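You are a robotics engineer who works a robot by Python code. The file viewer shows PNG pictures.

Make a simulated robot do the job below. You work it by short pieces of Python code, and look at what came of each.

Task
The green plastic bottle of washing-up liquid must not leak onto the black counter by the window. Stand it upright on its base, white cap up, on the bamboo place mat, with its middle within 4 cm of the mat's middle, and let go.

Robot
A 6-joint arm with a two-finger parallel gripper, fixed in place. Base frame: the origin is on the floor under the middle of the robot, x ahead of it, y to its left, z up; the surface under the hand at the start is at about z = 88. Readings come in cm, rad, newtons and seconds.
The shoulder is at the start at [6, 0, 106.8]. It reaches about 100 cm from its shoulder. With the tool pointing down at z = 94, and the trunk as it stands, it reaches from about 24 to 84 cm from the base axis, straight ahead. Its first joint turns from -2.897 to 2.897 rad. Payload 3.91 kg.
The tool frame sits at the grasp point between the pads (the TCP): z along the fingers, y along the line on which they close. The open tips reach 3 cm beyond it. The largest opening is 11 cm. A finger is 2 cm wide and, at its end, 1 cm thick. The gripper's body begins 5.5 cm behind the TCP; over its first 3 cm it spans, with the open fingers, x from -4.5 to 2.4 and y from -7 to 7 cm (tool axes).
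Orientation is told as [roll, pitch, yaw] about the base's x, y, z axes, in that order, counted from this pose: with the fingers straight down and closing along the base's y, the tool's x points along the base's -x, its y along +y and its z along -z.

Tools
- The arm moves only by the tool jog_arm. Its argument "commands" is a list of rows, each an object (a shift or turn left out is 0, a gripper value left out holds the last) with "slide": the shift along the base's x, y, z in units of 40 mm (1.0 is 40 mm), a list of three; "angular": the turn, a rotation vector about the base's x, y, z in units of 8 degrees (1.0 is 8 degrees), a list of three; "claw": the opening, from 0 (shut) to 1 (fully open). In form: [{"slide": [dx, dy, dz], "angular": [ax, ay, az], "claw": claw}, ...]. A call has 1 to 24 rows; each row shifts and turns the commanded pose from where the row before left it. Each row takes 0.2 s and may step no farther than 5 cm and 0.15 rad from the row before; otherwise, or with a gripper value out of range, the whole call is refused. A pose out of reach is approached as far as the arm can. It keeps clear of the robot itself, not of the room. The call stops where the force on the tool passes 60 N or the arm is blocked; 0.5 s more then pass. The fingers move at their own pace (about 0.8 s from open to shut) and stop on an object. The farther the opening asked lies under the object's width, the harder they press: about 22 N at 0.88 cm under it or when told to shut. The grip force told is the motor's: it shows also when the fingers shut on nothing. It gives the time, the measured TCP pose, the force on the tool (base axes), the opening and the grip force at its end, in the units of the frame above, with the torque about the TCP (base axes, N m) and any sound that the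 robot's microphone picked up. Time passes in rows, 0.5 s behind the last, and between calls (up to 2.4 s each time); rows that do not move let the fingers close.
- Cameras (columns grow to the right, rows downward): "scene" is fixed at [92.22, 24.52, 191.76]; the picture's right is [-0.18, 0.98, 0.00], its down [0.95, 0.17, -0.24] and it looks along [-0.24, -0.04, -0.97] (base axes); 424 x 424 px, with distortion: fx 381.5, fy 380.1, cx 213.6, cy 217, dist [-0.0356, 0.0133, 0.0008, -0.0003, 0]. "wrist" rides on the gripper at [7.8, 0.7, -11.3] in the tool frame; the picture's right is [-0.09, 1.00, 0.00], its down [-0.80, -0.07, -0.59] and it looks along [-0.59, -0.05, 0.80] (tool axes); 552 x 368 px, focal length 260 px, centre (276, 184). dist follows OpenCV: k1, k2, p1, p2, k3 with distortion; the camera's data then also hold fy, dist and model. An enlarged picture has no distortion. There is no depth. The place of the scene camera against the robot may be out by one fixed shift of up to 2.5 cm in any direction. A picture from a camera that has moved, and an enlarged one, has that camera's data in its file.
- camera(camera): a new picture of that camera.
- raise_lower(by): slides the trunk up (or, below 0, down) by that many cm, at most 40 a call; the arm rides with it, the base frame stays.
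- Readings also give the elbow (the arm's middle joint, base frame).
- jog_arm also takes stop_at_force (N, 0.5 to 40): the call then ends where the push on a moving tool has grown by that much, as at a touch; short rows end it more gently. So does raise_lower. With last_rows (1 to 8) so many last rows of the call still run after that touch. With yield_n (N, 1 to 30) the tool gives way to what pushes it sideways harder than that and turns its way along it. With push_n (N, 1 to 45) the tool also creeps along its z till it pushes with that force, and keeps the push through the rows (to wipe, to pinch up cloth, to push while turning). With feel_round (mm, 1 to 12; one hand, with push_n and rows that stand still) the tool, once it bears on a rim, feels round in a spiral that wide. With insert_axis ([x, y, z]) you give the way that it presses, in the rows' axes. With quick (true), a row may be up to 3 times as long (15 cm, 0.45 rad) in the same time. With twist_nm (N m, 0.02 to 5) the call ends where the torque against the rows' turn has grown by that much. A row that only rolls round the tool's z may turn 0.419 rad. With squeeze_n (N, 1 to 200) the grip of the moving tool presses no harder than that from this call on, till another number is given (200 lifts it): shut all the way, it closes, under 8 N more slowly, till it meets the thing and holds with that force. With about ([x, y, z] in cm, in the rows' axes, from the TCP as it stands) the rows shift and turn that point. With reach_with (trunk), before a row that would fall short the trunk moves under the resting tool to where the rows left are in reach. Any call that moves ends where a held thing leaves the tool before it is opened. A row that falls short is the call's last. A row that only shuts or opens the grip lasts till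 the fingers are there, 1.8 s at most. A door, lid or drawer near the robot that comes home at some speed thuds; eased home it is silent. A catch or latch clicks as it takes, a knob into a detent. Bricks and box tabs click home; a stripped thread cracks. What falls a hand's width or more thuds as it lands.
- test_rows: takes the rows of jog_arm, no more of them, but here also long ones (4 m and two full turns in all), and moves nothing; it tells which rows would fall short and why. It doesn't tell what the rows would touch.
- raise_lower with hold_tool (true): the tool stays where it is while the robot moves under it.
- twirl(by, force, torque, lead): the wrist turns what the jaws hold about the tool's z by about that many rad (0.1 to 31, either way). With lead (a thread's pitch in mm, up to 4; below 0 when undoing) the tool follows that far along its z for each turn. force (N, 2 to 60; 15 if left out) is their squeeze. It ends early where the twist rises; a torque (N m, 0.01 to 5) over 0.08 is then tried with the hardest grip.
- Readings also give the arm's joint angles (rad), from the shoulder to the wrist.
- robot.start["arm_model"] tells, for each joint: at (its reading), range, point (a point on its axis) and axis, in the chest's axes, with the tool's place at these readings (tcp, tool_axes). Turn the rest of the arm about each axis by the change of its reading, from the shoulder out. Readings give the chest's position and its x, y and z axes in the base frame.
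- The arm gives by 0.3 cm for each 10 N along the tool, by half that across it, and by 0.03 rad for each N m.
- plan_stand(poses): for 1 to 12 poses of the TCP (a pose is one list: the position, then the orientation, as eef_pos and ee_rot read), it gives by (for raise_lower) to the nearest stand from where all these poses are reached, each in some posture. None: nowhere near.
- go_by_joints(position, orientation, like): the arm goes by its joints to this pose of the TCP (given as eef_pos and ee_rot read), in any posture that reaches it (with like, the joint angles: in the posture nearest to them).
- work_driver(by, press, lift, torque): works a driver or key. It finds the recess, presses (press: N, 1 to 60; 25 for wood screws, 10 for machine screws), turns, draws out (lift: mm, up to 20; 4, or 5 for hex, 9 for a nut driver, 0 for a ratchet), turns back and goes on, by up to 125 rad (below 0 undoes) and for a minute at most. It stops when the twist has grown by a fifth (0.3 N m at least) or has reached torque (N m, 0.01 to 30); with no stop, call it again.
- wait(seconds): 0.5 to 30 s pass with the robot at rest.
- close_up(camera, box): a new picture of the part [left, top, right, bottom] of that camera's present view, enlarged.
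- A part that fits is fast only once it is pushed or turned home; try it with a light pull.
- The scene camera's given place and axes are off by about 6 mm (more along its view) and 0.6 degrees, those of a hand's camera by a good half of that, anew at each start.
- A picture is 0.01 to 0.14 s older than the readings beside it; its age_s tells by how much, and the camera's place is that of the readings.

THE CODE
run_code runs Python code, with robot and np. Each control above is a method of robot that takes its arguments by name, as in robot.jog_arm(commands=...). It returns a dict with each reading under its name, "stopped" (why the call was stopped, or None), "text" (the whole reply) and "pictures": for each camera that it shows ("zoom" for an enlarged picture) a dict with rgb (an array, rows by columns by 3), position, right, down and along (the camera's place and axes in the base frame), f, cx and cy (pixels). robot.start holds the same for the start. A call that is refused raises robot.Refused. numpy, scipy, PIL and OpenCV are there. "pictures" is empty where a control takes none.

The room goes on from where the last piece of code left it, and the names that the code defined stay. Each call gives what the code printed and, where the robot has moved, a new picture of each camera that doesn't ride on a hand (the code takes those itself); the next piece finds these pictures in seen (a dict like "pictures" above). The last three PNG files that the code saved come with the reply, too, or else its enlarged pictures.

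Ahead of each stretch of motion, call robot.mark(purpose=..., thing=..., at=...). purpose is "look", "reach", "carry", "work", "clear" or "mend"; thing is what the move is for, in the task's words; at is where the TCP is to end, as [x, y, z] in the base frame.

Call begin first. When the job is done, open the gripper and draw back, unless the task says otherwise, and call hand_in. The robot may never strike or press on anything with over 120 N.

Request:
begin()

```text
The code runs in /workdir/runs/start0.
clock: 0.0
eef_pos: [46.35, 17.35, 120.86]
ee_rot: [0.001, -0.002, 0.0]
wrist_force: [0.2, 0.0, 0.8]
wrist_torque: [-0.02, -0.01, -0.01]
opening: 11.03
finger_force: 0.0
joint angles: [-0.553, 0.298, 0.0, 1.356, 0.0, 1.487, 0.553]
elbow: [12.93, 4.1, 149.35]
trunk travel left (down, up): [-48.3, 5.7]
chest position: [0.04, 0.01, 106.68]
chest axes: [[1.0, 0.0, -0.0006], [0.0, 1.0, -0.0006], [0.0006, 0.0006, 1.0]]
at 0 s; pictures: scene
```

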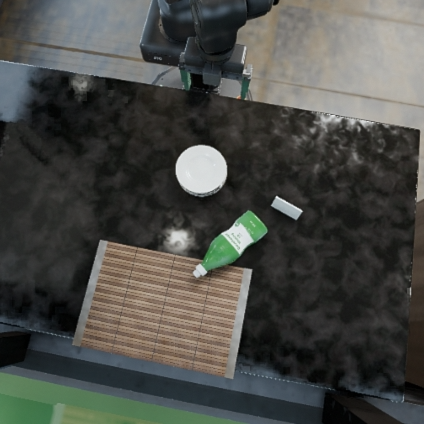

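```python
from PIL import Image
import json
print({k:v for k,v in robot.start.items() if k not in('pictures',)})
p=robot.start['pictures']['scene']
print({k:v for k,v in p.items() if k!='rgb'})
z=robot.close_up(camera='scene',box=[180,185,310,315])
Z1=z['pictures']['zoom']
print({k:v for k,v in Z1.items() if k!='rgb'}, Z1['rgb'].shape)
Image.fromarray(Z1['rgb']).save('z1.png')
w=robot.camera(camera='wrist')
W0=w['pictures']['wrist']
print({k:v for k,v in W0.items() if k!='rgb'})
Image.fromarray(W0['rgb']).save('w0.png')
z=robot.close_up(camera='scene',box=[50,130,330,410])
Z2=z['pictures']['zoom']
Image.fromarray(Z2['rgb']).save('z2.png')
```

```text
{'stopped': None, 'text': 'clock: 0.0\neef_pos: [46.35, 17.35, 120.86]\nee_rot: [0.001, -0.002, 0.0]\nwrist_force: [0.2, 0.0, 0.8]\nwrist_torque: [-0.02, -0.01, -0.01]\nopening: 11.03\nfinger_force: 0.0\njoint angles: [-0.553, 0.298, 0.0, 1.356, 0.0, 1.487, 0.553]\nelbow: [12.93, 4.1, 149.35]\ntrunk travel left (down, up): [-48.3, 5.7]\nchest position: [0.04, 0.01, 106.68]\nchest axes: [[1.0, 0.0, -0.0006], [0.0, 1.0, -0.0006], [0.0006, 0.0006, 1.0]]', 'clock': 0.0, 'eef_pos': [46.35, 17.35, 120.86], 'ee_rot': [0.001, -0.002, 0.0], 'wrist_force': [0.2, 0.0, 0.8], 'wrist_torque': [-0.02, -0.01, -0.01], 'opening': 11.03, 'finger_force': 0.0, 'joint angles': [-0.553, 0.298, 0.0, 1.356, 0.0, 1.487, 0.553], 'elbow': [12.93, 4.1, 149.35], 'trunk travel left (down, up)': [-48.3, 5.7], 'chest position': [0.04, 0.01, 106.68], 'chest axes': [[1.0, 0.0, -0.0006], [0.0, 1.0, -0.0006], [0.0006, 0.0006, 1.0]], 'arm_model': {'at': [-0.55275, 0.29828, 0.0, 1.35647, 0.0, 1.48685, 0.55275], 'range': [[-2.86234, 2.86234], [-1.46608, 2.05949], [0.0, 0.0], [0.03491, 2.6529], [-2.86234, 2.86234], [-2.00713, 2.00713], [-3.00197, 3.00197]], 'point':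 [[5.95, -0.05, -17.98], [5.94, -0.06, 0.02], [9.16, 1.92, 12.35], [12.6, 4.04, 42.59], [22.02, 9.85, 36.65], [46.2, 17.12, 34.62], [46.2, 17.12, 27.62]], 'axis': [[0.0006, 0.0006, -1.0], [-0.525, 0.8511, 0.0002], [0.0, 0.0, 0.0], [-0.525, 0.8511, 0.0002], [0.8481, 0.5232, -0.0831], [-0.525, 0.8511, 0.0001], [0.0006, 0.0005, -1.0]], 'slides': [False, False, False, False, False, False, False], 'tcp': [46.21, 17.13, 14.12], 'tool_axes': [[-1.0, 0.0, -0.0006], [0.0, 1.0, 0.0005], [0.0006, 0.0005, -1.0]]}}
{'position': array([ 92.22,  24.52, 191.76]), 'right': array([-0.1795,  0.9838,  0.    ]), 'down': array([ 0.9544,  0.1741, -0.2427]), 'along': array([-0.2387, -0.0436, -0.9701]), 'f': 381.5, 'cx': 213.6, 'cy': 217.0, 'fy': 380.1, 'dist': array([-0.0356,  0.0133,  0.0008, -0.0003,  0.    ]), 'model': 'radial', 'age_s': 0.093}
{'position': array([ 92.22,  24.52, 191.76]), 'right': array([-0.1795,  0.9838,  0.    ]), 'down': array([ 0.9544,  0.1741, -0.2427]), 'along': array([-0.2387, -0.0436, -0.9701]), 'f': 1235.3, 'cx': 109.7, 'cy': 104.2, 'age_s': 0.093} (424, 424, 3)
{'position': array([ 38.5 ,  17.97, 132.28]), 'right': array([ 0.0861,  0.9963, -0.0016]), 'down': array([ 0.8015, -0.0685,  0.594 ]), 'along': array([ 0.5916, -0.0524, -0.8045]), 'f': 260.0, 'cx': 276.0, 'cy': 184.0, 'age_s': 0.047}
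at 0 s; pictures: z1.png, w0.png, z2.png
```

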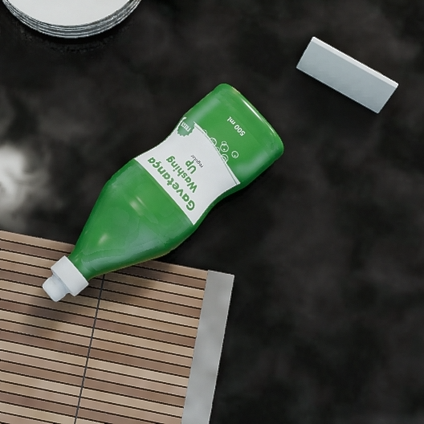

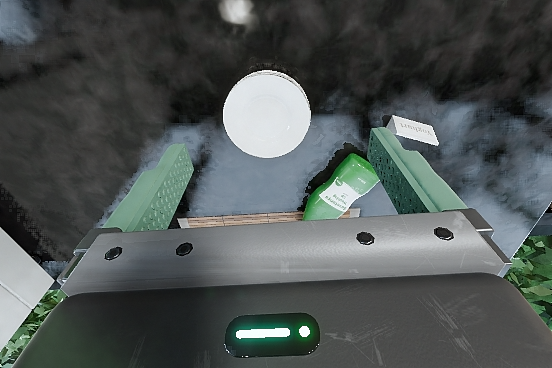

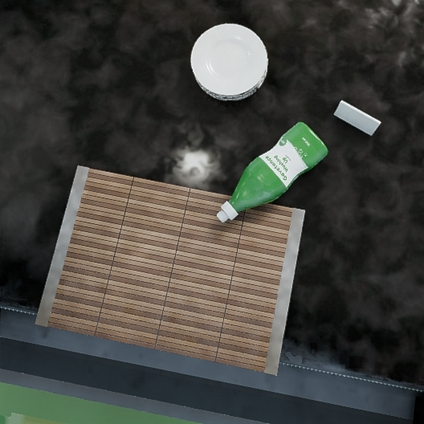

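```python
import cv2
def ray(P,u,v):
    if 'dist' in P and P.get('dist') is not None:
        K=np.array([[P['f'],0,P['cx']],[0,P['fy'],P['cy']],[0,0,1]])
        x,y=cv2.undistortPoints(np.array([[[u,v]]],float),K,np.array(P['dist'])).ravel()
    else:
        x=(u-P['cx'])/P['f'];y=(v-P['cy'])/P.get('fy',P['f'])
    d=P['right']*x+P['down']*y+P['along']
    return np.array(P['position']),d/np.linalg.norm(d)
def onz(P,u,v,z):
    o,d=ray(P,u,v);return o+d*(z-o[2])/d[2]
def proj(P,X):
    d=np.array(X)-P['position'];a=d@P['along']
    return np.array([P['cx']+P['f']*(d@P['right'])/a,P['cy']+P.get('fy',P['f'])*(d@P['down'])/a])
def tri(*obs):
    A=np.zeros((3,3));b=np.zeros(3);R=[]
    for P,u,v in obs:
        o,d=ray(P,u,v);M=np.eye(3)-np.outer(d,d);A+=M;b+=M@o;R.append((o,M))
    X=np.linalg.solve(A,b)
    return X,[round(float(np.linalg.norm(M@(X-o))),2) for o,M in R]
np.set_printoptions(precision=2,suppress=True)
mat=[onz(Z2,*q,88.3) for q in [(78,166),(305,209),(277,375),(35,324)]]
print(np.array(mat),np.mean(mat,0))
for n,q in dict(captip=(49,293),cap=(69,277),base=(254,116),b1=(224,83),b2=(284,151),w1=(107,182),w2=(178,246)).items(): print(n,onz(Z1,*q,90.5))
print('plate',onz(Z2,229,60,93))
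z=robot.close_up(camera='wrist',box=[280,105,460,225]);ZW=z['pictures']['zoom'];Image.fromarray(ZW['rgb']).resize((1104,736),Image.LANCZOS).save('zw.png')
print(ZW['rgb'].shape)
z=robot.close_up(camera='scene',box=[188,198,276,286]);Z3=z['pictures']['zoom'];Image.fromarray(Z3['rgb']).resize((848,848),Image.LANCZOS).save('z3.png')
z=robot.close_up(camera='scene',box=[165,110,315,260]);Z4=z['pictures']['zoom'];Image.fromarray(Z4['rgb']).resize((848,848),Image.LANCZOS).save('z4.png')
```

```text
[[ 78.85  -9.75  88.3 ]
 [ 79.15  32.68  88.3 ]
 [107.66  32.37  88.3 ]
 [107.08 -10.11  88.3 ]] [93.19 11.3  88.3 ]
captip [83.77 17.95 90.5 ]
cap [82.21 19.31 90.5 ]
base [66.13 32.12 90.5 ]
b1 [63.74 29.18 90.5 ]
b2 [68.66 35.05 90.5 ]
w1 [73.91 20.95 90.5 ]
w2 [78.11 27.64 90.5 ]
plate [55.18 14.25 93.  ]
(368, 552, 3)
at 0 s; pictures: zw.png, z3.png, z4.png
```

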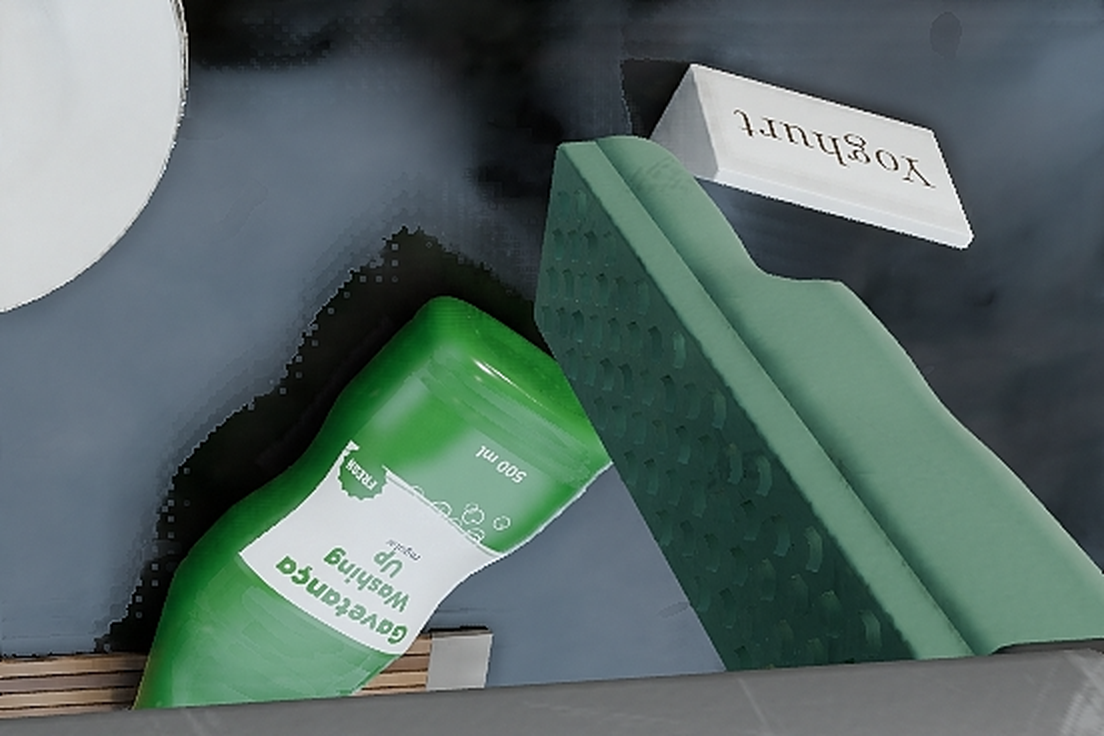

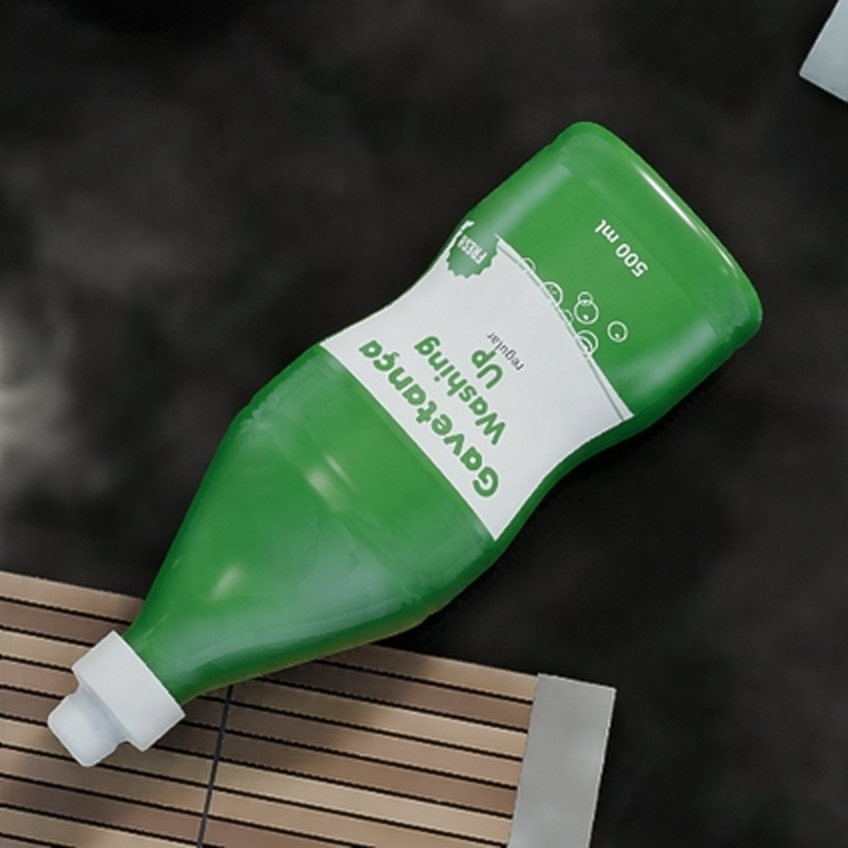

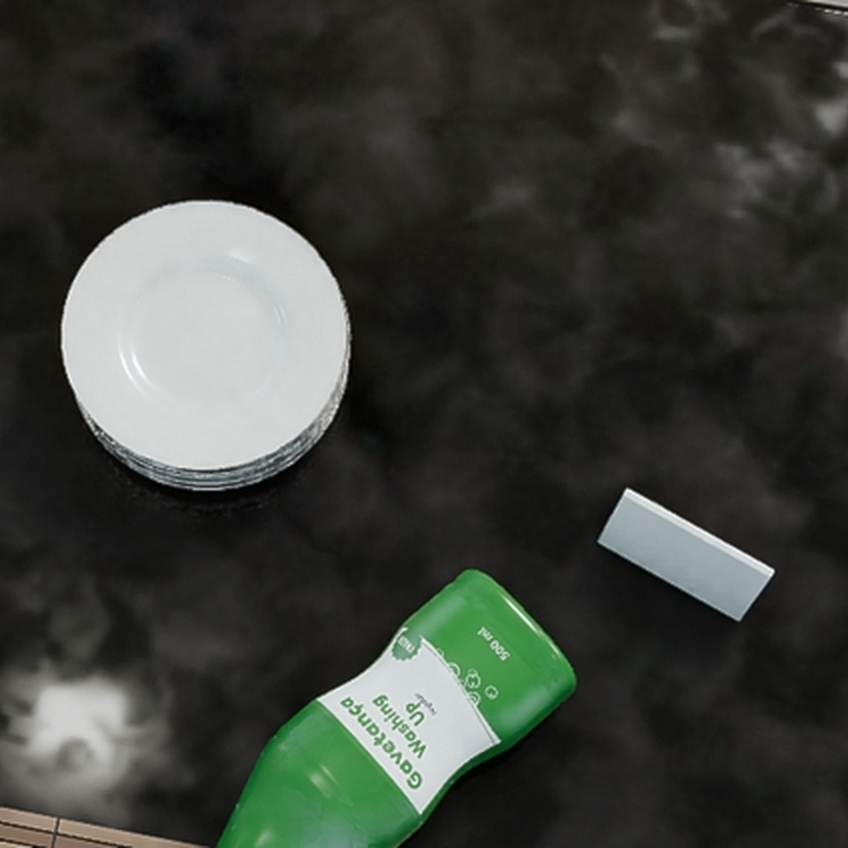

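```python
h=lambda q:(q[0]/2-0.25,q[1]/2-0.25)
prs=dict(matc=((492,630),Z3,(616,688)),matc2=((430,632),Z3,(538,675)),lab1=((239,553),Z3,(320,344)),lab2=((503,556),Z3,(634,416)),ml=((500,464),Z3,(621,249)),fresh=((360,474),Z3,(470,249)),bub=((502,523),Z3,(618,331)),s1=((718,180),Z4,(628,489)),s2=((968,247),Z4,(774,571)))
for n,(a,P,b) in prs.items():
    X,e=tri((ZW,*h(a)),(P,*h(b)));print(n,X,e)
for n in('matc','matc2'):
    a,P,b=prs[n];print(onz(ZW,*h(a),88.3),onz(P,*h(b),88.3))
print('other corner',onz(W0,179,218,88.3))
print('sign base',onz(ZW,*h((692,64)),88),onz(ZW,*h((932,129)),88))
print('plate',tri((W0,266.5,116),(Z4,*h((204,335)))))
z=robot.close_up(camera='wrist',box=[160,180,280,260]);ZW2=z['pictures']['zoom'];Image.fromarray(ZW2['rgb']).resize((1104,736),Image.LANCZOS).save('zw2.png')
z=robot.close_up(camera='scene',box=[60,200,270,410]);Z5=z['pictures']['zoom'];Image.fromarray(Z5['rgb']).resize((848,848),Image.LANCZOS).save('z5.png')
Image.fromarray(robot.start['pictures']['scene']['rgb']).resize((848,848),Image.LANCZOS).save('s.png')
```

```text
matc [79.22 33.1  88.17] [0.37, 0.37]
matc2 [79.25 30.88 88.03] [0.36, 0.36]
lab1 [71.75 23.24 91.84] [0.39, 0.39]
lab2 [72.28 31.91 92.2 ] [0.16, 0.16]
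ml [67.86 30.92 93.19] [0.33, 0.33]
fresh [68.44 26.87 92.44] [0.37, 0.37]
bub [70.15 31.21 93.17] [0.34, 0.34]
s1 [59.04 35.97 92.91] [0.18, 0.18]
s2 [61.8  43.41 92.7 ] [0.13, 0.13]
[79.04 33.42 88.3 ] [79.33 32.73 88.3 ]
[78.95 31.16 88.3 ] [79.37 30.51 88.3 ]
other corner [78.73 -8.26 88.3 ]
sign base [57.77 36.98 88.  ] [60.41 44.42 88.  ]
plate (array([54.55, 14.51, 91.7 ]), [0.46, 0.46])
at 0 s; pictures: zw2.png, z5.png, s.png
```

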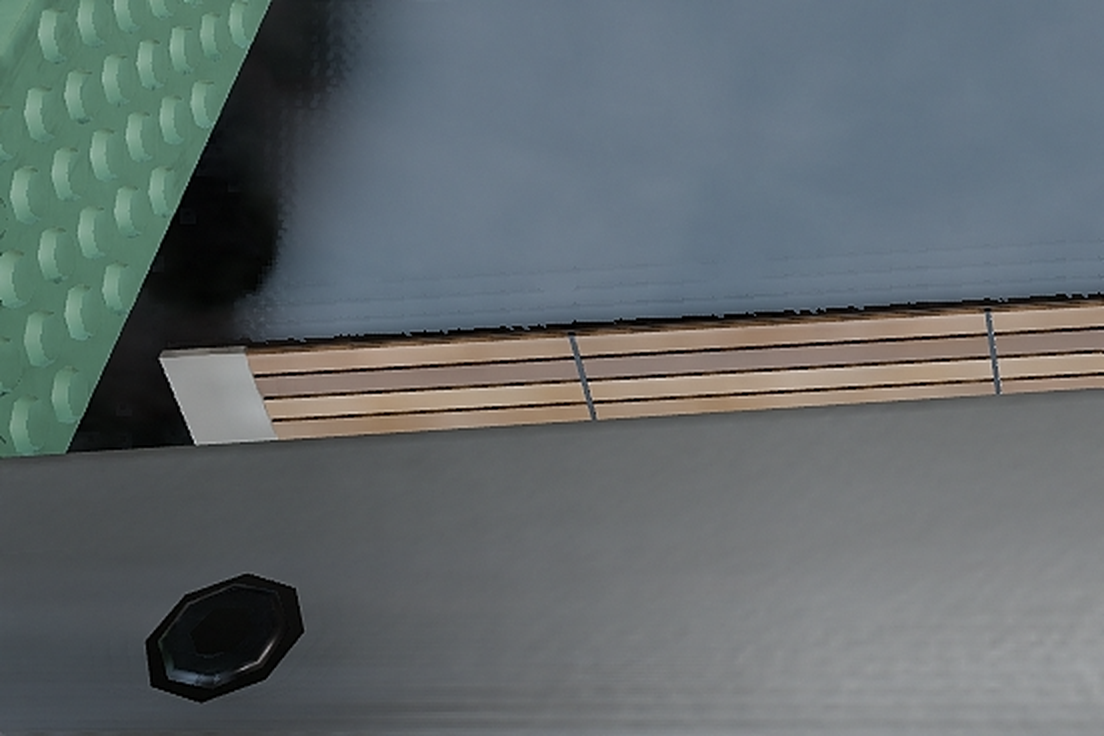

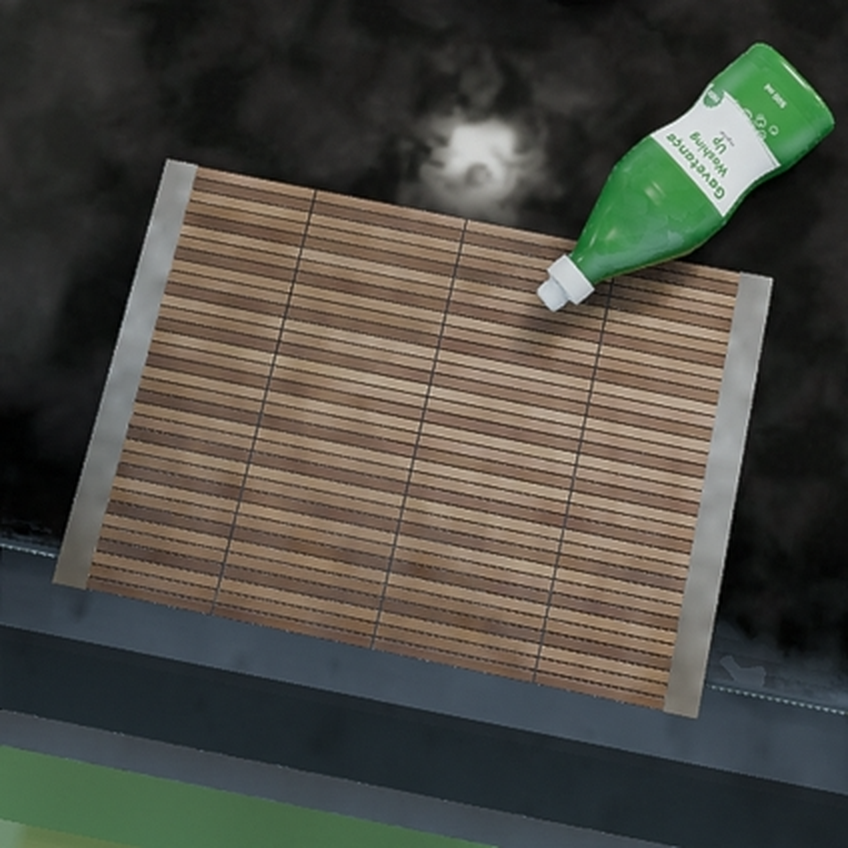

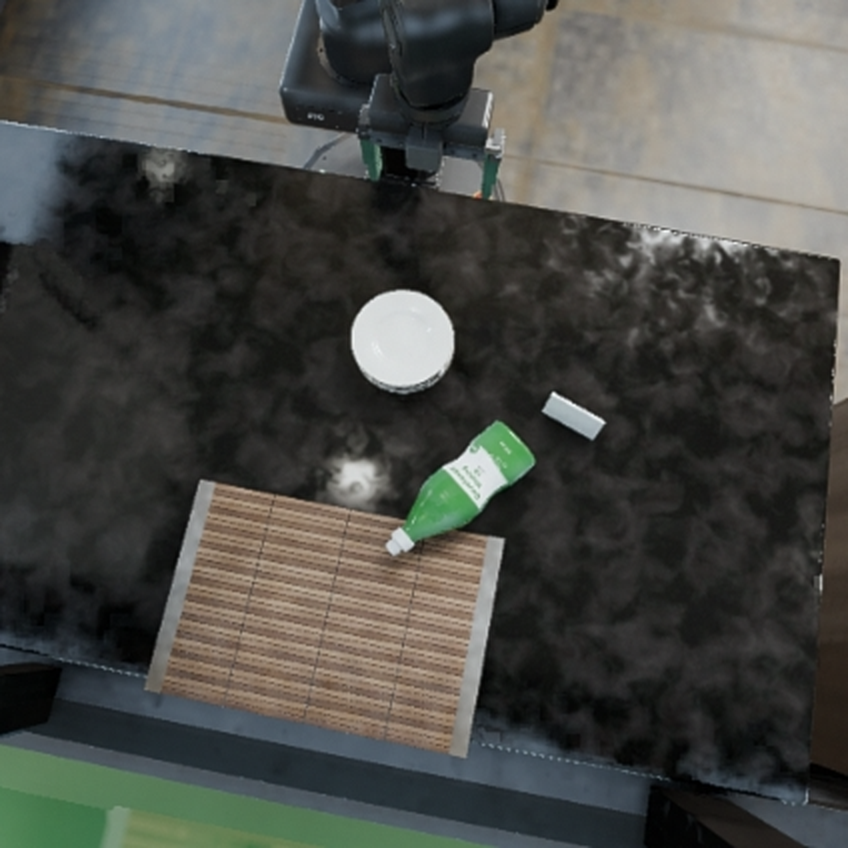

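```python
from scipy.spatial.transform import Rotation as Rot, Slerp
from scipy import ndimage as ndi
from scipy.optimize import least_squares
mat=np.array([onz(Z5,*h(q),88.3) for q in [(167,159),(773,278),(698,718),(52,582)]]);print(mat,mat.mean(0))
print('wrist',[onz(ZW2,*h(q),88.3) for q in [(160,358),(572,338),(988,312)]],'scene',[onz(Z5,*h(q),88.3) for q in [(167,159),(316,189),(467,219)]])
im=Z3['rgb'].astype(int)
g=(im[...,1]-im[...,0]>15)&(im[...,1]-im[...,2]>15)
wh=(im.min(2)>150)
m=ndi.binary_fill_holes(ndi.binary_closing(g|wh,iterations=2));m=ndi.binary_opening(m,iterations=3)
l,n=ndi.label(m);m=l==l[220,200]
vs,us=np.nonzero(m);pts=np.array([onz(Z3,u,v,90.6) for u,v in zip(us,vs)])[:,:2]
c=pts.mean(0);w,V=np.linalg.eigh(np.cov((pts-c).T));a=V[:,1]*np.sign(V[0,1]);b=np.array([-a[1],a[0]])
s=(pts-c)@a;t=(pts-c)@b;print(c,a,np.degrees(np.arctan2(a[1],a[0])),s.min(),s.max())
S=[];Wd=[]
for s0 in np.arange(s.min(),s.max(),0.5):
    k=(s>=s0)&(s<s0+.5);S.append(s0-s.min()+.25);Wd.append(np.ptp(t[k]));print(round(S[-1],2),round(Wd[-1],2),round((t[k].max()+t[k].min())/2,2),end=' | ')
S=np.array(S);Wd=np.array(Wd);print('\ncom',(S*Wd**2).sum()/(Wd**2).sum(),'base',c+a*s.min())
AM=robot.start['arm_model']
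def fk(q,chest=np.array([0.04,0.01,106.68]),full=False):
    R=np.eye(3);T=np.zeros(3);P=[]
    for i in range(7):
        ax=np.array(AM['axis'][i]);p=np.array(AM['point'][i]);P.append(R@p+T+chest)
        if np.linalg.norm(ax)<.5: continue
        Ri=Rot.from_rotvec(ax/np.linalg.norm(ax)*(q[i]-AM['at'][i])).as_matrix()
        T=T+R@(p-Ri@p);R=R@Ri
    o=(R@np.array(AM['tcp'])+T+chest,R@np.array(AM['tool_axes']).T)
    return o+(P,) if full else o
def ik(p,R,q0):
    idx=[0,1,3,4,5,6]
    def f(x):
        q=np.zeros(7);q[idx]=x;pp,RR=fk(q);return np.r_[pp-p,20*Rot.from_matrix(RR@R.T).as_rotvec()]
    r=least_squares(f,np.array(q0)[idx]);q=np.zeros(7);q[idx]=r.x;return q,np.linalg.norm(r.fun)
R0=np.diag([-1.,1,-1])
def Rt(yaw,pitch,roll=0): return Rot.from_euler('xyz',[roll,pitch,yaw],degrees=True).as_matrix()@R0
qg,e=ik(np.array([73,27,91.8]),Rt(-39,26),AM['at']);print(qg,e,Rt(-39,26)[:,2])
for yaw in(-39,-30,-20,-10):
    q=qg
    print('yaw',yaw)
    for u in np.linspace(0,1,6):
        p=np.array([73,27,102])*(1-u)+u*np.array([93,12,102]);q,e=ik(p,Rt(-39+(yaw+39)*u,26-90*u),q);print(q,round(e,2))
    q,e=ik(np.array([92,12.5,97]),Rt(yaw,-64),q);print(q,round(e,2),np.array(fk(q,full=True)[2][5:]).ravel())
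```

```text
[[ 78.72  -9.85  88.3 ]
 [ 79.3   32.7   88.3 ]
 [107.66  32.34  88.3 ]
 [107.08 -10.2   88.3 ]] [93.19 11.25 88.3 ]
wrist [array([78.97, -8.73, 88.3 ]), array([79.17,  1.84, 88.3 ]), array([79.17, 12.39, 88.3 ])] scene [array([78.72, -9.85, 88.3 ]), array([78.92,  0.78, 88.3 ]), array([79.09, 11.43, 88.3 ])]
[73.47 26.25] [ 0.78 -0.63] -38.851432832149534 -9.975239781645367 13.358225618405896
0.25 7.27 -0.08 | 0.75 7.95 -0.03 | 1.25 8.03 -0.04 | 1.75 8.0 -0.05 | 2.25 8.02 -0.05 | 2.75 8.06 -0.03 | 3.25 8.05 -0.04 | 3.75 8.05 -0.03 | 4.25 8.04 -0.02 | 4.75 8.03 -0.03 | 5.25 7.98 -0.01 | 5.75 7.77 0.0 | 6.25 7.53 0.0 | 6.75 7.28 -0.0 | 7.25 7.0 0.02 | 7.75 6.89 0.01 | 8.25 6.91 0.0 | 8.75 7.1 0.02 | 9.25 7.3 0.03 | 9.75 7.6 -0.01 | 10.25 7.84 -0.01 | 10.75 8.0 -0.02 | 11.25 8.05 -0.02 | 11.75 8.04 -0.02 | 12.25 8.04 -0.03 | 12.75 8.02 -0.03 | 13.25 7.93 -0.04 | 13.75 7.77 -0.04 | 14.25 7.49 -0.06 | 14.75 7.16 -0.06 | 15.25 6.72 -0.04 | 15.75 6.24 -0.04 | 16.25 5.88 -0.02 | 16.75 5.4 -0.02 | 17.25 4.97 -0.04 | 17.75 4.53 -0.02 | 18.25 4.06 -0.02 | 18.75 3.66 -0.02 | 19.25 3.18 -0.02 | 19.75 2.75 -0.0 | 20.25 3.03 0.0 | 20.75 3.05 0.01 | 21.25 3.06 0.02 | 21.75 3.03 0.02 | 22.25 1.93 0.01 | 22.75 1.92 0.01 | 23.25 1.8 0.02 | 
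com 8.827898940990355 base [65.7 32.5]
[-0.36  1.38  0.    0.25  0.39  1.74  1.06] 2.2517823063279408e-11 [-0.34  0.28 -0.9 ]
yaw -39
[-0.36  1.3   0.    0.13  0.41  1.92  1.14] 0.0
[-0.38  1.29  0.    0.16  0.12  1.76  1.08] 0.0
[-0.4   1.27  0.    0.26 -0.15  1.54  1.08] 0.0
[-0.4   1.26  0.    0.37 -0.45  1.29  1.16] 0.0
[-0.39  1.3   0.    0.45 -0.79  1.09  1.34] 0.0
[-0.35  1.39  0.    0.45 -1.2   0.97  1.59] 0.0
[-0.35  1.42  0.    0.53 -1.27  0.94  1.72] 0.0 [ 77.68  24.1  105.98  82.57  20.13 102.92]
yaw -30
[-0.36  1.3   0.    0.13  0.41  1.92  1.14] 0.0
[-0.38  1.29  0.    0.16  0.12  1.77  1.05] 0.0
[-0.4   1.26  0.    0.28 -0.15  1.52  1.01] 0.0
[-0.4   1.23  0.    0.43 -0.43  1.22  1.08] 0.0
[-0.37  1.24  0.    0.57 -0.79  0.95  1.28] 0.0
[-0.31  1.3   0.    0.64 -1.29  0.77  1.65] 0.0
[-0.32  1.34  0.    0.71 -1.4   0.75  1.8 ] 0.0 [ 76.04  21.72 105.98  81.49  18.56 102.92]
yaw -20
[-0.36  1.3   0.    0.13  0.41  1.92  1.14] 0.0
[-0.38  1.29  0.    0.15  0.12  1.78  1.02] 0.0
[-0.39  1.25  0.    0.29 -0.14  1.5   0.94] 0.0
[-0.39  1.2   0.    0.49 -0.4   1.15  0.98] 0.0
[-0.36  1.2   0.    0.67 -0.77  0.8   1.19] 0.0
[-0.27  1.24  0.    0.78 -1.43  0.56  1.71] 0.0
[-0.27  1.29  0.    0.84 -1.6   0.55  1.9 ] 0.0 [ 74.68  18.8  105.98  80.6   16.65 102.92]
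yaw -10
[-0.36  1.3   0.    0.13  0.41  1.92  1.14] 0.0
[-0.38  1.3   0.    0.14  0.12  1.79  0.98] 0.0
[-0.39  1.24  0.    0.31 -0.13  1.48  0.87] 0.0
[-0.38  1.18  0.    0.53 -0.37  1.09  0.88] 0.0
[-0.34  1.16  0.    0.74 -0.73  0.68  1.06] 0.0
[-0.21  1.2   0.    0.87 -1.62  0.35  1.8 ] 0.0
[-0.2   1.25  0.    0.92 -1.88  0.35  2.07] 0.0 [ 73.85  15.7  105.98  80.05  14.6  102.92]
at 0 s; pictures: none, as the robot has not moved
```

```python
last=robot.start
def pose(r): return np.array(r['eef_pos']),Rot.from_euler('xyz',r['ee_rot']).as_matrix()@R0
def rows_from(ps,Rs,claw=None):
    out=[]
    for i in range(1,len(ps)):
        d=dict(slide=((ps[i]-ps[i-1])/4).tolist(),angular=(np.degrees(Rot.from_matrix(Rs[i]@Rs[i-1].T).as_rotvec())/8).tolist())
        if claw is not None:d['claw']=claw
        out.append(d)
    return out
sm=lambda u:(lambda x:x*x*(3-2*x))(np.clip(u,0,1))
def line(p1,R1,n,claw=None):
    p0,Ra=pose(last);u=sm(np.linspace(0,1,n+1))
    sl=Slerp([0,1],Rot.from_matrix([Ra,R1]))
    return rows_from([p0+(np.array(p1)-p0)*x for x in u],sl(u).as_matrix(),claw)
Rg=Rt(-38.9,26)
pre=[71.8,28.2,101]
rows=line(pre,Rg,14,1.0)
t=robot.test_rows(commands=rows);print(t['text'])
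```

```text
every row is in reach
at 0 s; pictures: scene
```

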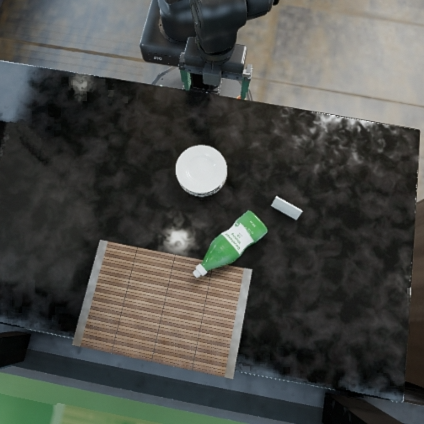

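```python
robot.mark(purpose='reach',thing='green bottle of washing-up liquid',at=[72.25,27.9,91.8])
last=robot.jog_arm(commands=rows);print(last['text'])
W1=robot.camera(camera='wrist')['pictures']['wrist']
Image.fromarray(W1['rgb']).resize((1104,736),Image.LANCZOS).save('w1.png')
Z6=robot.close_up(camera='scene',box=[165,160,315,310])['pictures']['zoom'];Image.fromarray(Z6['rgb']).resize((848,848),Image.LANCZOS).save('z6.png')
```

```text
clock: 4.0
eef_pos: [71.84, 28.11, 100.99]
ee_rot: [0.001, 0.455, -0.674]
wrist_force: [-0.7, 0.3, 0.1]
wrist_torque: [0.03, 0.05, 0.0]
opening: 11.03
finger_force: 0.1
joint angles: [-0.377, 1.257, 0.0, 0.25, 0.408, 1.848, 1.121]
elbow: [42.89, 14.52, 124.83]
joints allow a turn about the tool's z of: [1.745, -4.014]
trunk travel left (down, up): [-48.3, 5.7]
chest position: [0.3, 0.17, 106.82]
chest axes: [[1.0, 0.0, -0.0021], [0.0, 1.0, -0.001], [0.0021, 0.001, 1.0]]
at 4 s; pictures: scene, w1.png, z6.png
```

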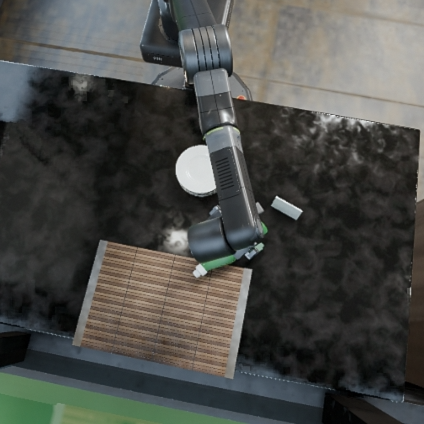

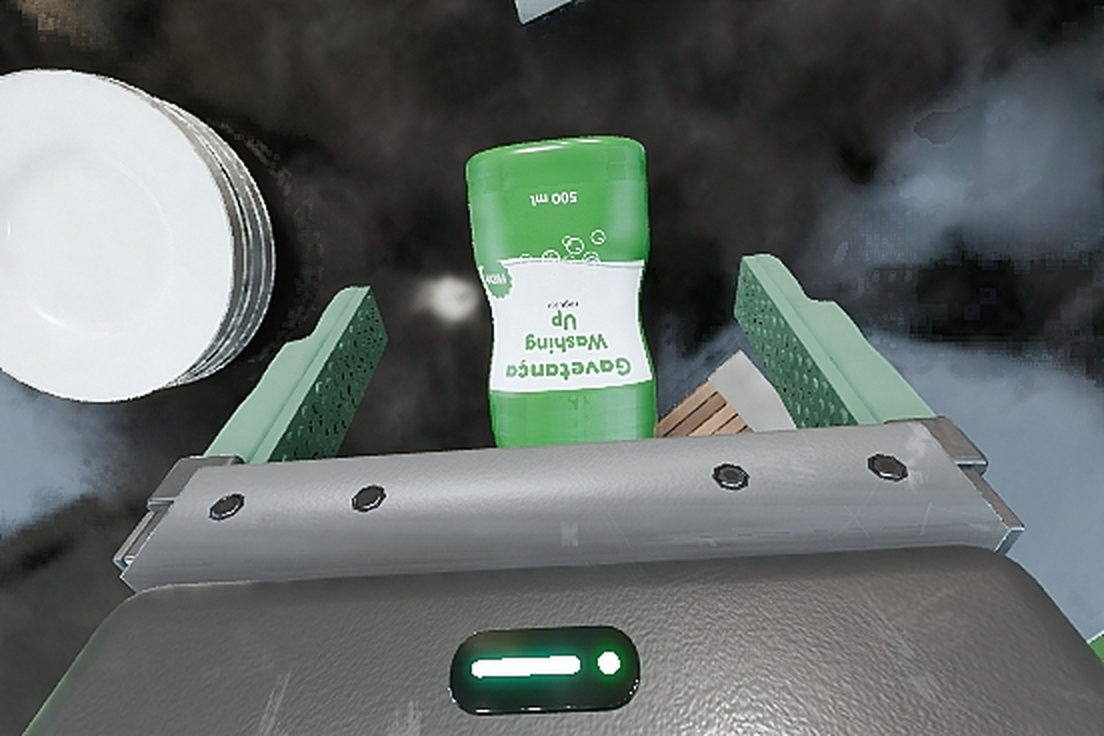

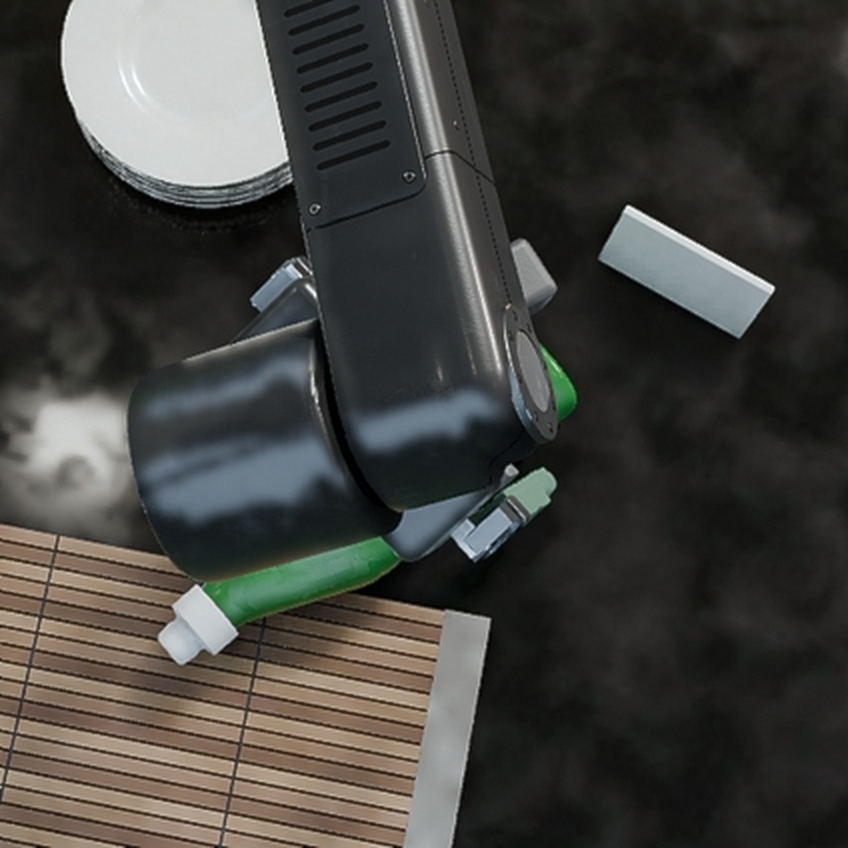

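```python
p1=dict(matc=(740,350),matc2=(708,380),lab1=(491,392),lab2=(643,260),ml=(553,198),fresh=(497,280),bub=(598,237))
for n,q in p1.items():
    a_,P,b_=prs[n];print(n,tri((ZW,*h(a_)),(W1,*h(q))),tri((P,*h(b_)),(W1,*h(q))))
A=np.array([np.cos(np.radians(-38.9)),np.sin(np.radians(-38.9)),0]);B=np.array([-A[1],A[0],0]);O=np.array([71.8,28.25,90.6])
for n,q in dict(wl=(492,322),wr=(645,305),bl=(467,170),br=(646,152),sl=(489,400),sr=(656,390)).items():
    X=onz(W1,*h(q),90.6);print(n,X,round((X-O)@A,2),round((X-O)@B,2))
X=onz(W1,*h((556,140)),92.7);print('base',(X-O)@A)
p,R=pose(last)
for sy in(-1,1):
    for sx in(-1,1): print(proj(W1,p+R@np.array([sx,5.5*sy,3]))*2)
Z7=robot.close_up(camera='wrist',box=[160,60,400,220])['pictures']['zoom'];Image.fromarray(Z7['rgb']).resize((1104,736),Image.LANCZOS).save('z7.png')
```

```text
matc (array([79.32, 33.51, 88.  ]), [0.01, 0.01]) (array([79.28, 33.1 , 88.25]), [0.37, 0.37])
matc2 (array([79.53, 31.33, 87.68]), [0.02, 0.02]) (array([79.35, 30.9 , 88.19]), [0.38, 0.38])
lab1 (array([71.96, 23.59, 91.6 ]), [0.09, 0.09]) (array([71.83, 23.06, 90.81]), [0.31, 0.31])
lab2 (array([72.31, 32.27, 92.09]), [0.17, 0.17]) (array([72.29, 32.07, 92.28]), [0.33, 0.33])
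ml (array([67.91, 31.31, 93.03]), [0.01, 0.01]) (array([67.95, 30.95, 93.23]), [0.35, 0.35])
fresh (array([68.61, 27.31, 92.13]), [0.0, 0.0]) (array([68.18, 26.81, 90.01]), [0.34, 0.34])
bub (array([70.26, 31.62, 92.97]), [0.01, 0.01]) (array([70.3 , 31.21, 93.51]), [0.35, 0.35])
wl [69.7  25.61 90.6 ] 0.02 -3.37
wr [73.95 31.32 90.6 ] -0.26 3.74
bl [64.11 29.52 90.6 ] -6.78 -3.85
br [68.99 35.74 90.6 ] -6.89 4.06
sl [72.28 22.89 90.6 ] 3.74 -3.88
sr [77.3  29.07 90.6 ] 3.77 4.09
base -7.204081326844457
[390.97 337.62]
[373.38 283.35]
[728.01 312.43]
[735.55 254.18]
at 4 s; pictures: z7.png
```

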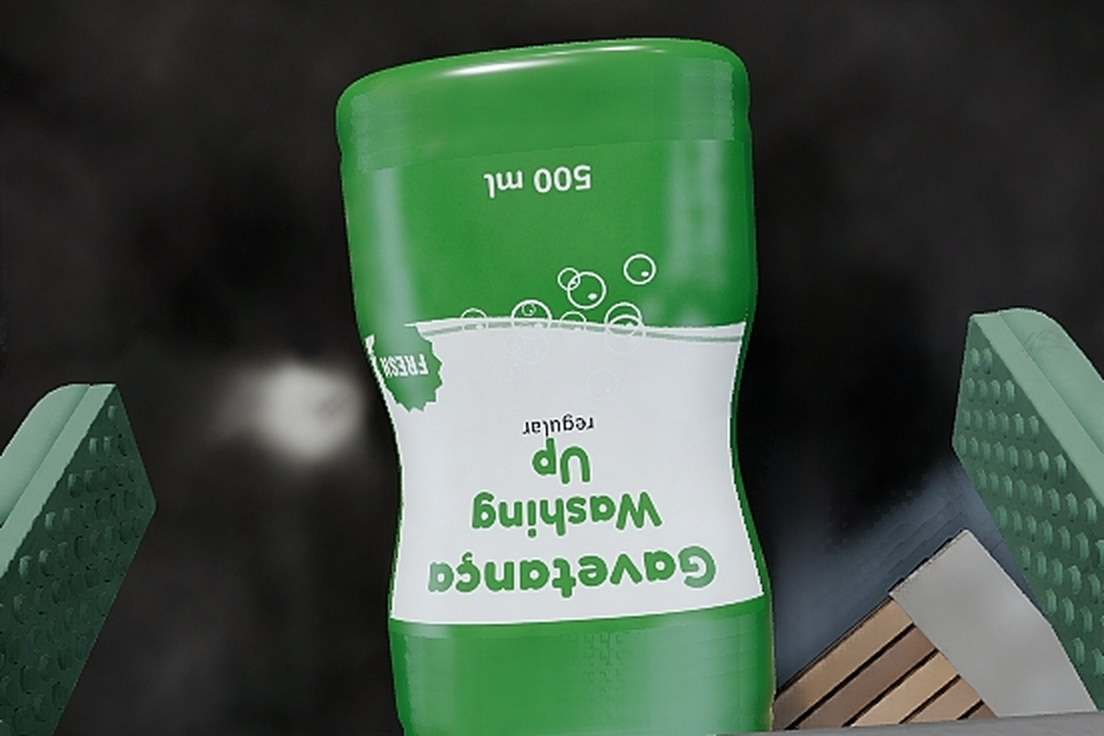

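```python
G=O+0.55*A+0.07*B;G[2]=91.7
robot.mark(purpose='reach',thing='green bottle of washing-up liquid',at=G.round(2).tolist())
last=robot.jog_arm(commands=line(G,Rg,7,1.0));print(last['text'])
if last['stopped'] is None and np.linalg.norm(np.array(last['eef_pos'])-G)<0.5 and np.linalg.norm(last['wrist_force'])<5:
    W2=robot.camera(camera='wrist')['pictures']['wrist'];P2=pose(last)
    Image.fromarray(W2['rgb']).resize((1104,736),Image.LANCZOS).save('w2.png')
    last=robot.jog_arm(commands=[{'claw':0}]);print(last['text'])
W3=robot.camera(camera='wrist')['pictures']['wrist'];P3=pose(last)
Image.fromarray(W3['rgb']).resize((1104,736),Image.LANCZOS).save('w3.png')
```

```text
clock: 5.7
eef_pos: [72.2, 27.74, 91.81]
ee_rot: [-0.003, 0.458, -0.683]
wrist_force: [-0.1, 1.0, 0.2]
wrist_torque: [-0.01, 0.0, 0.02]
opening: 11.03
finger_force: 0.2
joint angles: [-0.372, 1.347, 0.0, 0.318, 0.396, 1.703, 1.061]
elbow: [43.96, 14.72, 121.13]
joints allow a turn about the tool's z of: [1.92, -4.014]
trunk travel left (down, up): [-48.3, 5.7]
chest position: [0.31, 0.17, 106.82]
chest axes: [[1.0, 0.0, -0.0022], [0.0, 1.0, -0.001], [0.0022, 0.001, 1.0]]
clock: 7.1
eef_pos: [72.22, 27.76, 91.85]
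ee_rot: [-0.007, 0.451, -0.687]
wrist_force: [0.1, -2.3, 0.4]
mean force: [-0.04, -0.45, -0.21]
wrist_torque: [-0.07, 0.0, 0.02]
opening: 7.18
finger_force: 21.7
joint angles: [-0.374, 1.347, 0.0, 0.314, 0.391, 1.705, 1.065]
elbow: [44.11, 14.89, 121.07]
joints allow a turn about the tool's z of: [1.92, -4.014]
trunk travel left (down, up): [-48.3, 5.7]
chest position: [0.3, 0.14, 106.82]
chest axes: [[1.0, -0.0001, -0.0022], [0.0001, 1.0, -0.0008], [0.0022, 0.0008, 1.0]]
at 7 s; pictures: scene, w2.png, w3.png
```

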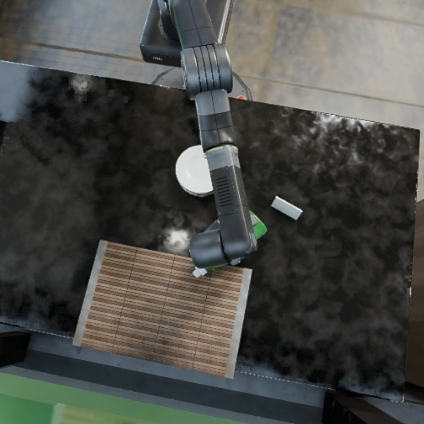

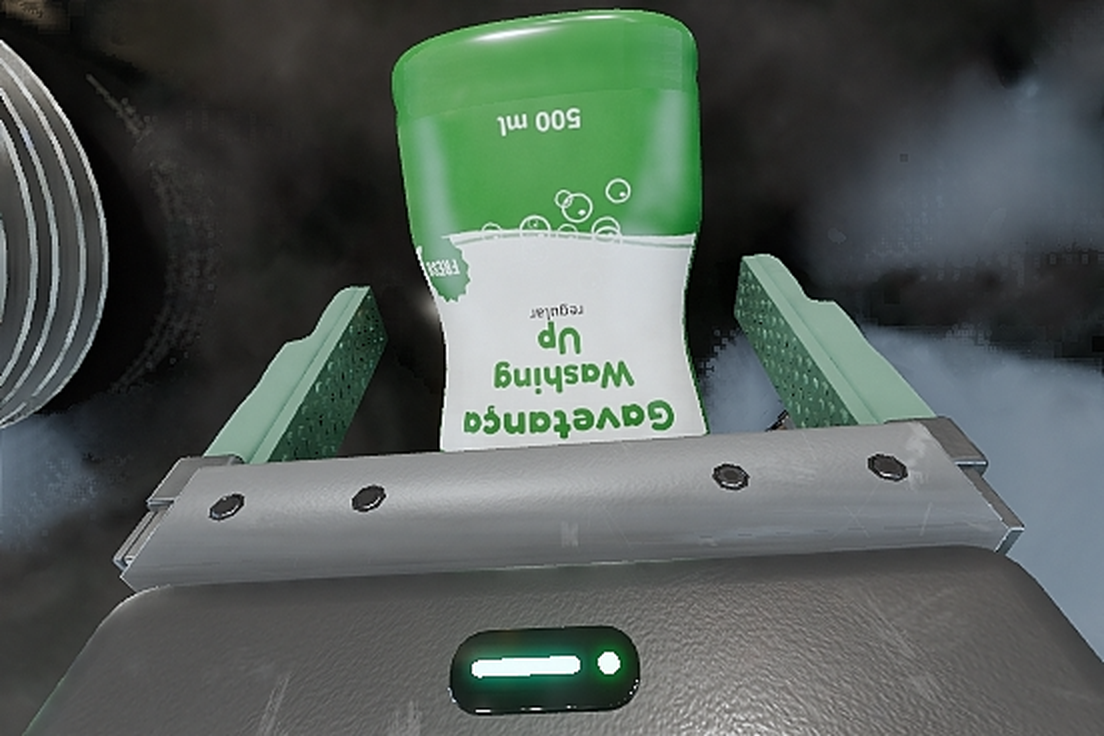

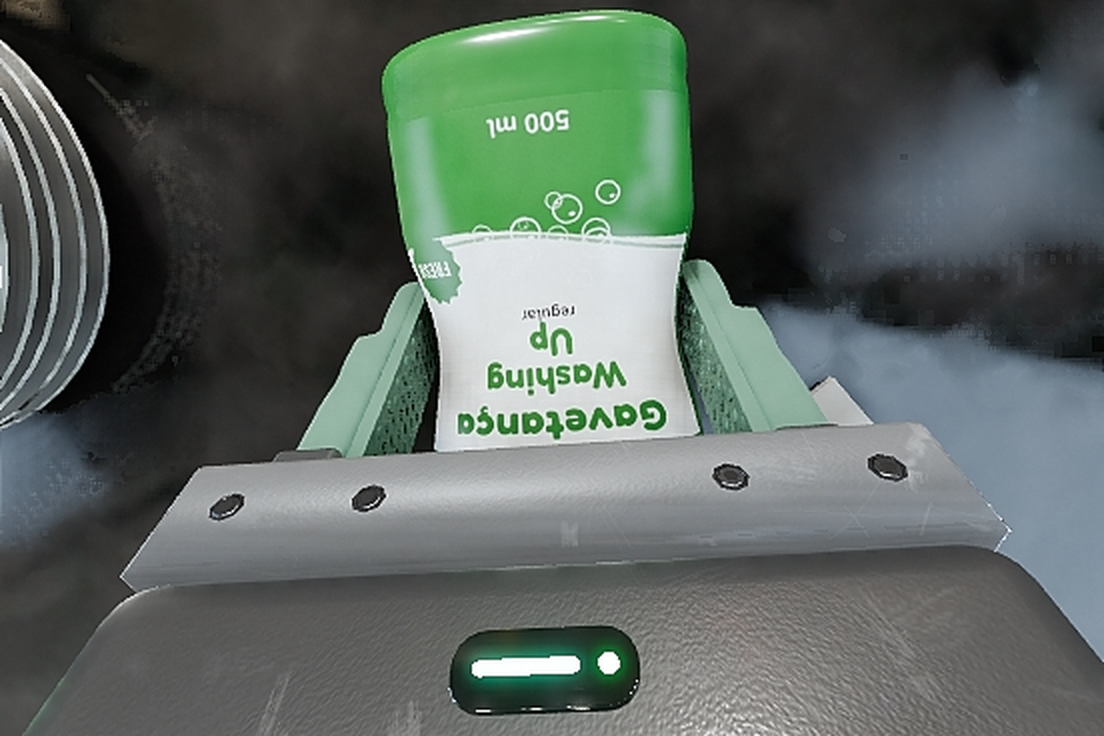

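```python
p0,Ra=pose(last)
# bottle points in the tool frame
Ob=O.copy();Ob[2]=90.5
bp=np.array([Ob+A*s+B*t+np.array([0,0,z]) for s,t,z in [(-7.3,t,z) for t in(-4,4) for z in(-2.5,2.5)]+[(5.5,0,-2.5),(15.3,0,-1)]])
bt=(bp-p0)@Ra
Rf=Rt(-30,-64.1);H=np.array([92.2,12.8,99.5])
n=22;U=np.linspace(0,1,n+1);sl=Slerp([0,1],Rot.from_matrix([Ra,Rf]))
ps=[];Rs=[]
for u in U:
    k=sm((u-.1)/.9);p=p0+(H-p0)*k
    p[2]=p0[2]+(101.5-p0[2])*sm(u/.42)+(H[2]-101.5)*sm((u-.65)/.35)
    ps.append(p);Rs.append(sl(sm((u-.1)/.85)).as_matrix())
print([round((bt@R.T+p)[:,2].min(),1) for p,R in zip(ps,Rs)])
rows=rows_from(ps,Rs,0)
print(max(np.linalg.norm(r['angular']) for r in rows),robot.test_rows(commands=rows)['text'])
```

```text
[np.float64(88.0), np.float64(88.3), np.float64(89.2), np.float64(90.3), np.float64(91.5), np.float64(92.7), np.float64(93.6), np.float64(94.3), np.float64(94.5), np.float64(94.3), np.float64(93.8), np.float64(93.3), np.float64(92.9), np.float64(92.7), np.float64(92.6), np.float64(92.6), np.float64(92.5), np.float64(92.4), np.float64(92.3), np.float64(92.1), np.float64(91.8), np.float64(91.6), np.float64(91.5)]
0.9049083029390541 every row is in reach
at 7 s; pictures: scene
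```

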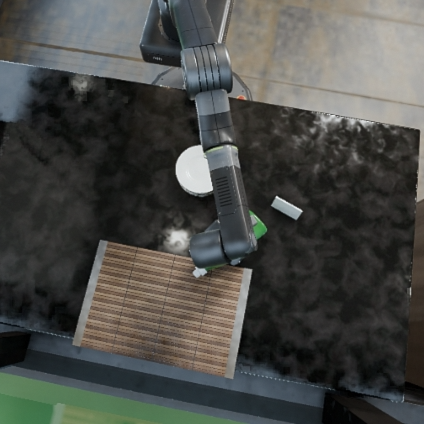

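```python
robot.mark(purpose='carry',thing='green bottle of washing-up liquid',at=[92.2,12.8,96.2])
last=robot.jog_arm(commands=rows);print(last['text'])
W4=robot.camera(camera='wrist')['pictures']['wrist'];P4=pose(last)
Image.fromarray(W4['rgb']).resize((1104,736),Image.LANCZOS).save('w4.png')
Z8=robot.close_up(camera='scene',box=[60,200,270,410])['pictures']['zoom'];Image.fromarray(Z8['rgb']).resize((848,848),Image.LANCZOS).save('z8.png')
```

```text
clock: 10.8
eef_pos: [87.29, 16.37, 101.41]
ee_rot: [0.025, -0.826, -0.565]
wrist_force: [-0.6, 0.2, -0.1]
wrist_torque: [0.0, -0.01, 0.03]
opening: 0.0
finger_force: 17.3
joint angles: [-0.396, 1.192, 0.0, 0.717, -0.878, 0.873, 1.415]
elbow: [41.19, 14.7, 127.14]
joints allow a turn about the tool's z of: [1.571, -4.363]
trunk travel left (down, up): [-48.3, 5.7]
chest position: [0.28, 0.16, 106.82]
chest axes: [[1.0, 0.0, -0.002], [0.0, 1.0, -0.0009], [0.002, 0.0009, 1.0]]
stopped in row 16: the held thing left the tool; the commanded pose is now the measured one
at 11 s; pictures: scene, w4.png, z8.png
```

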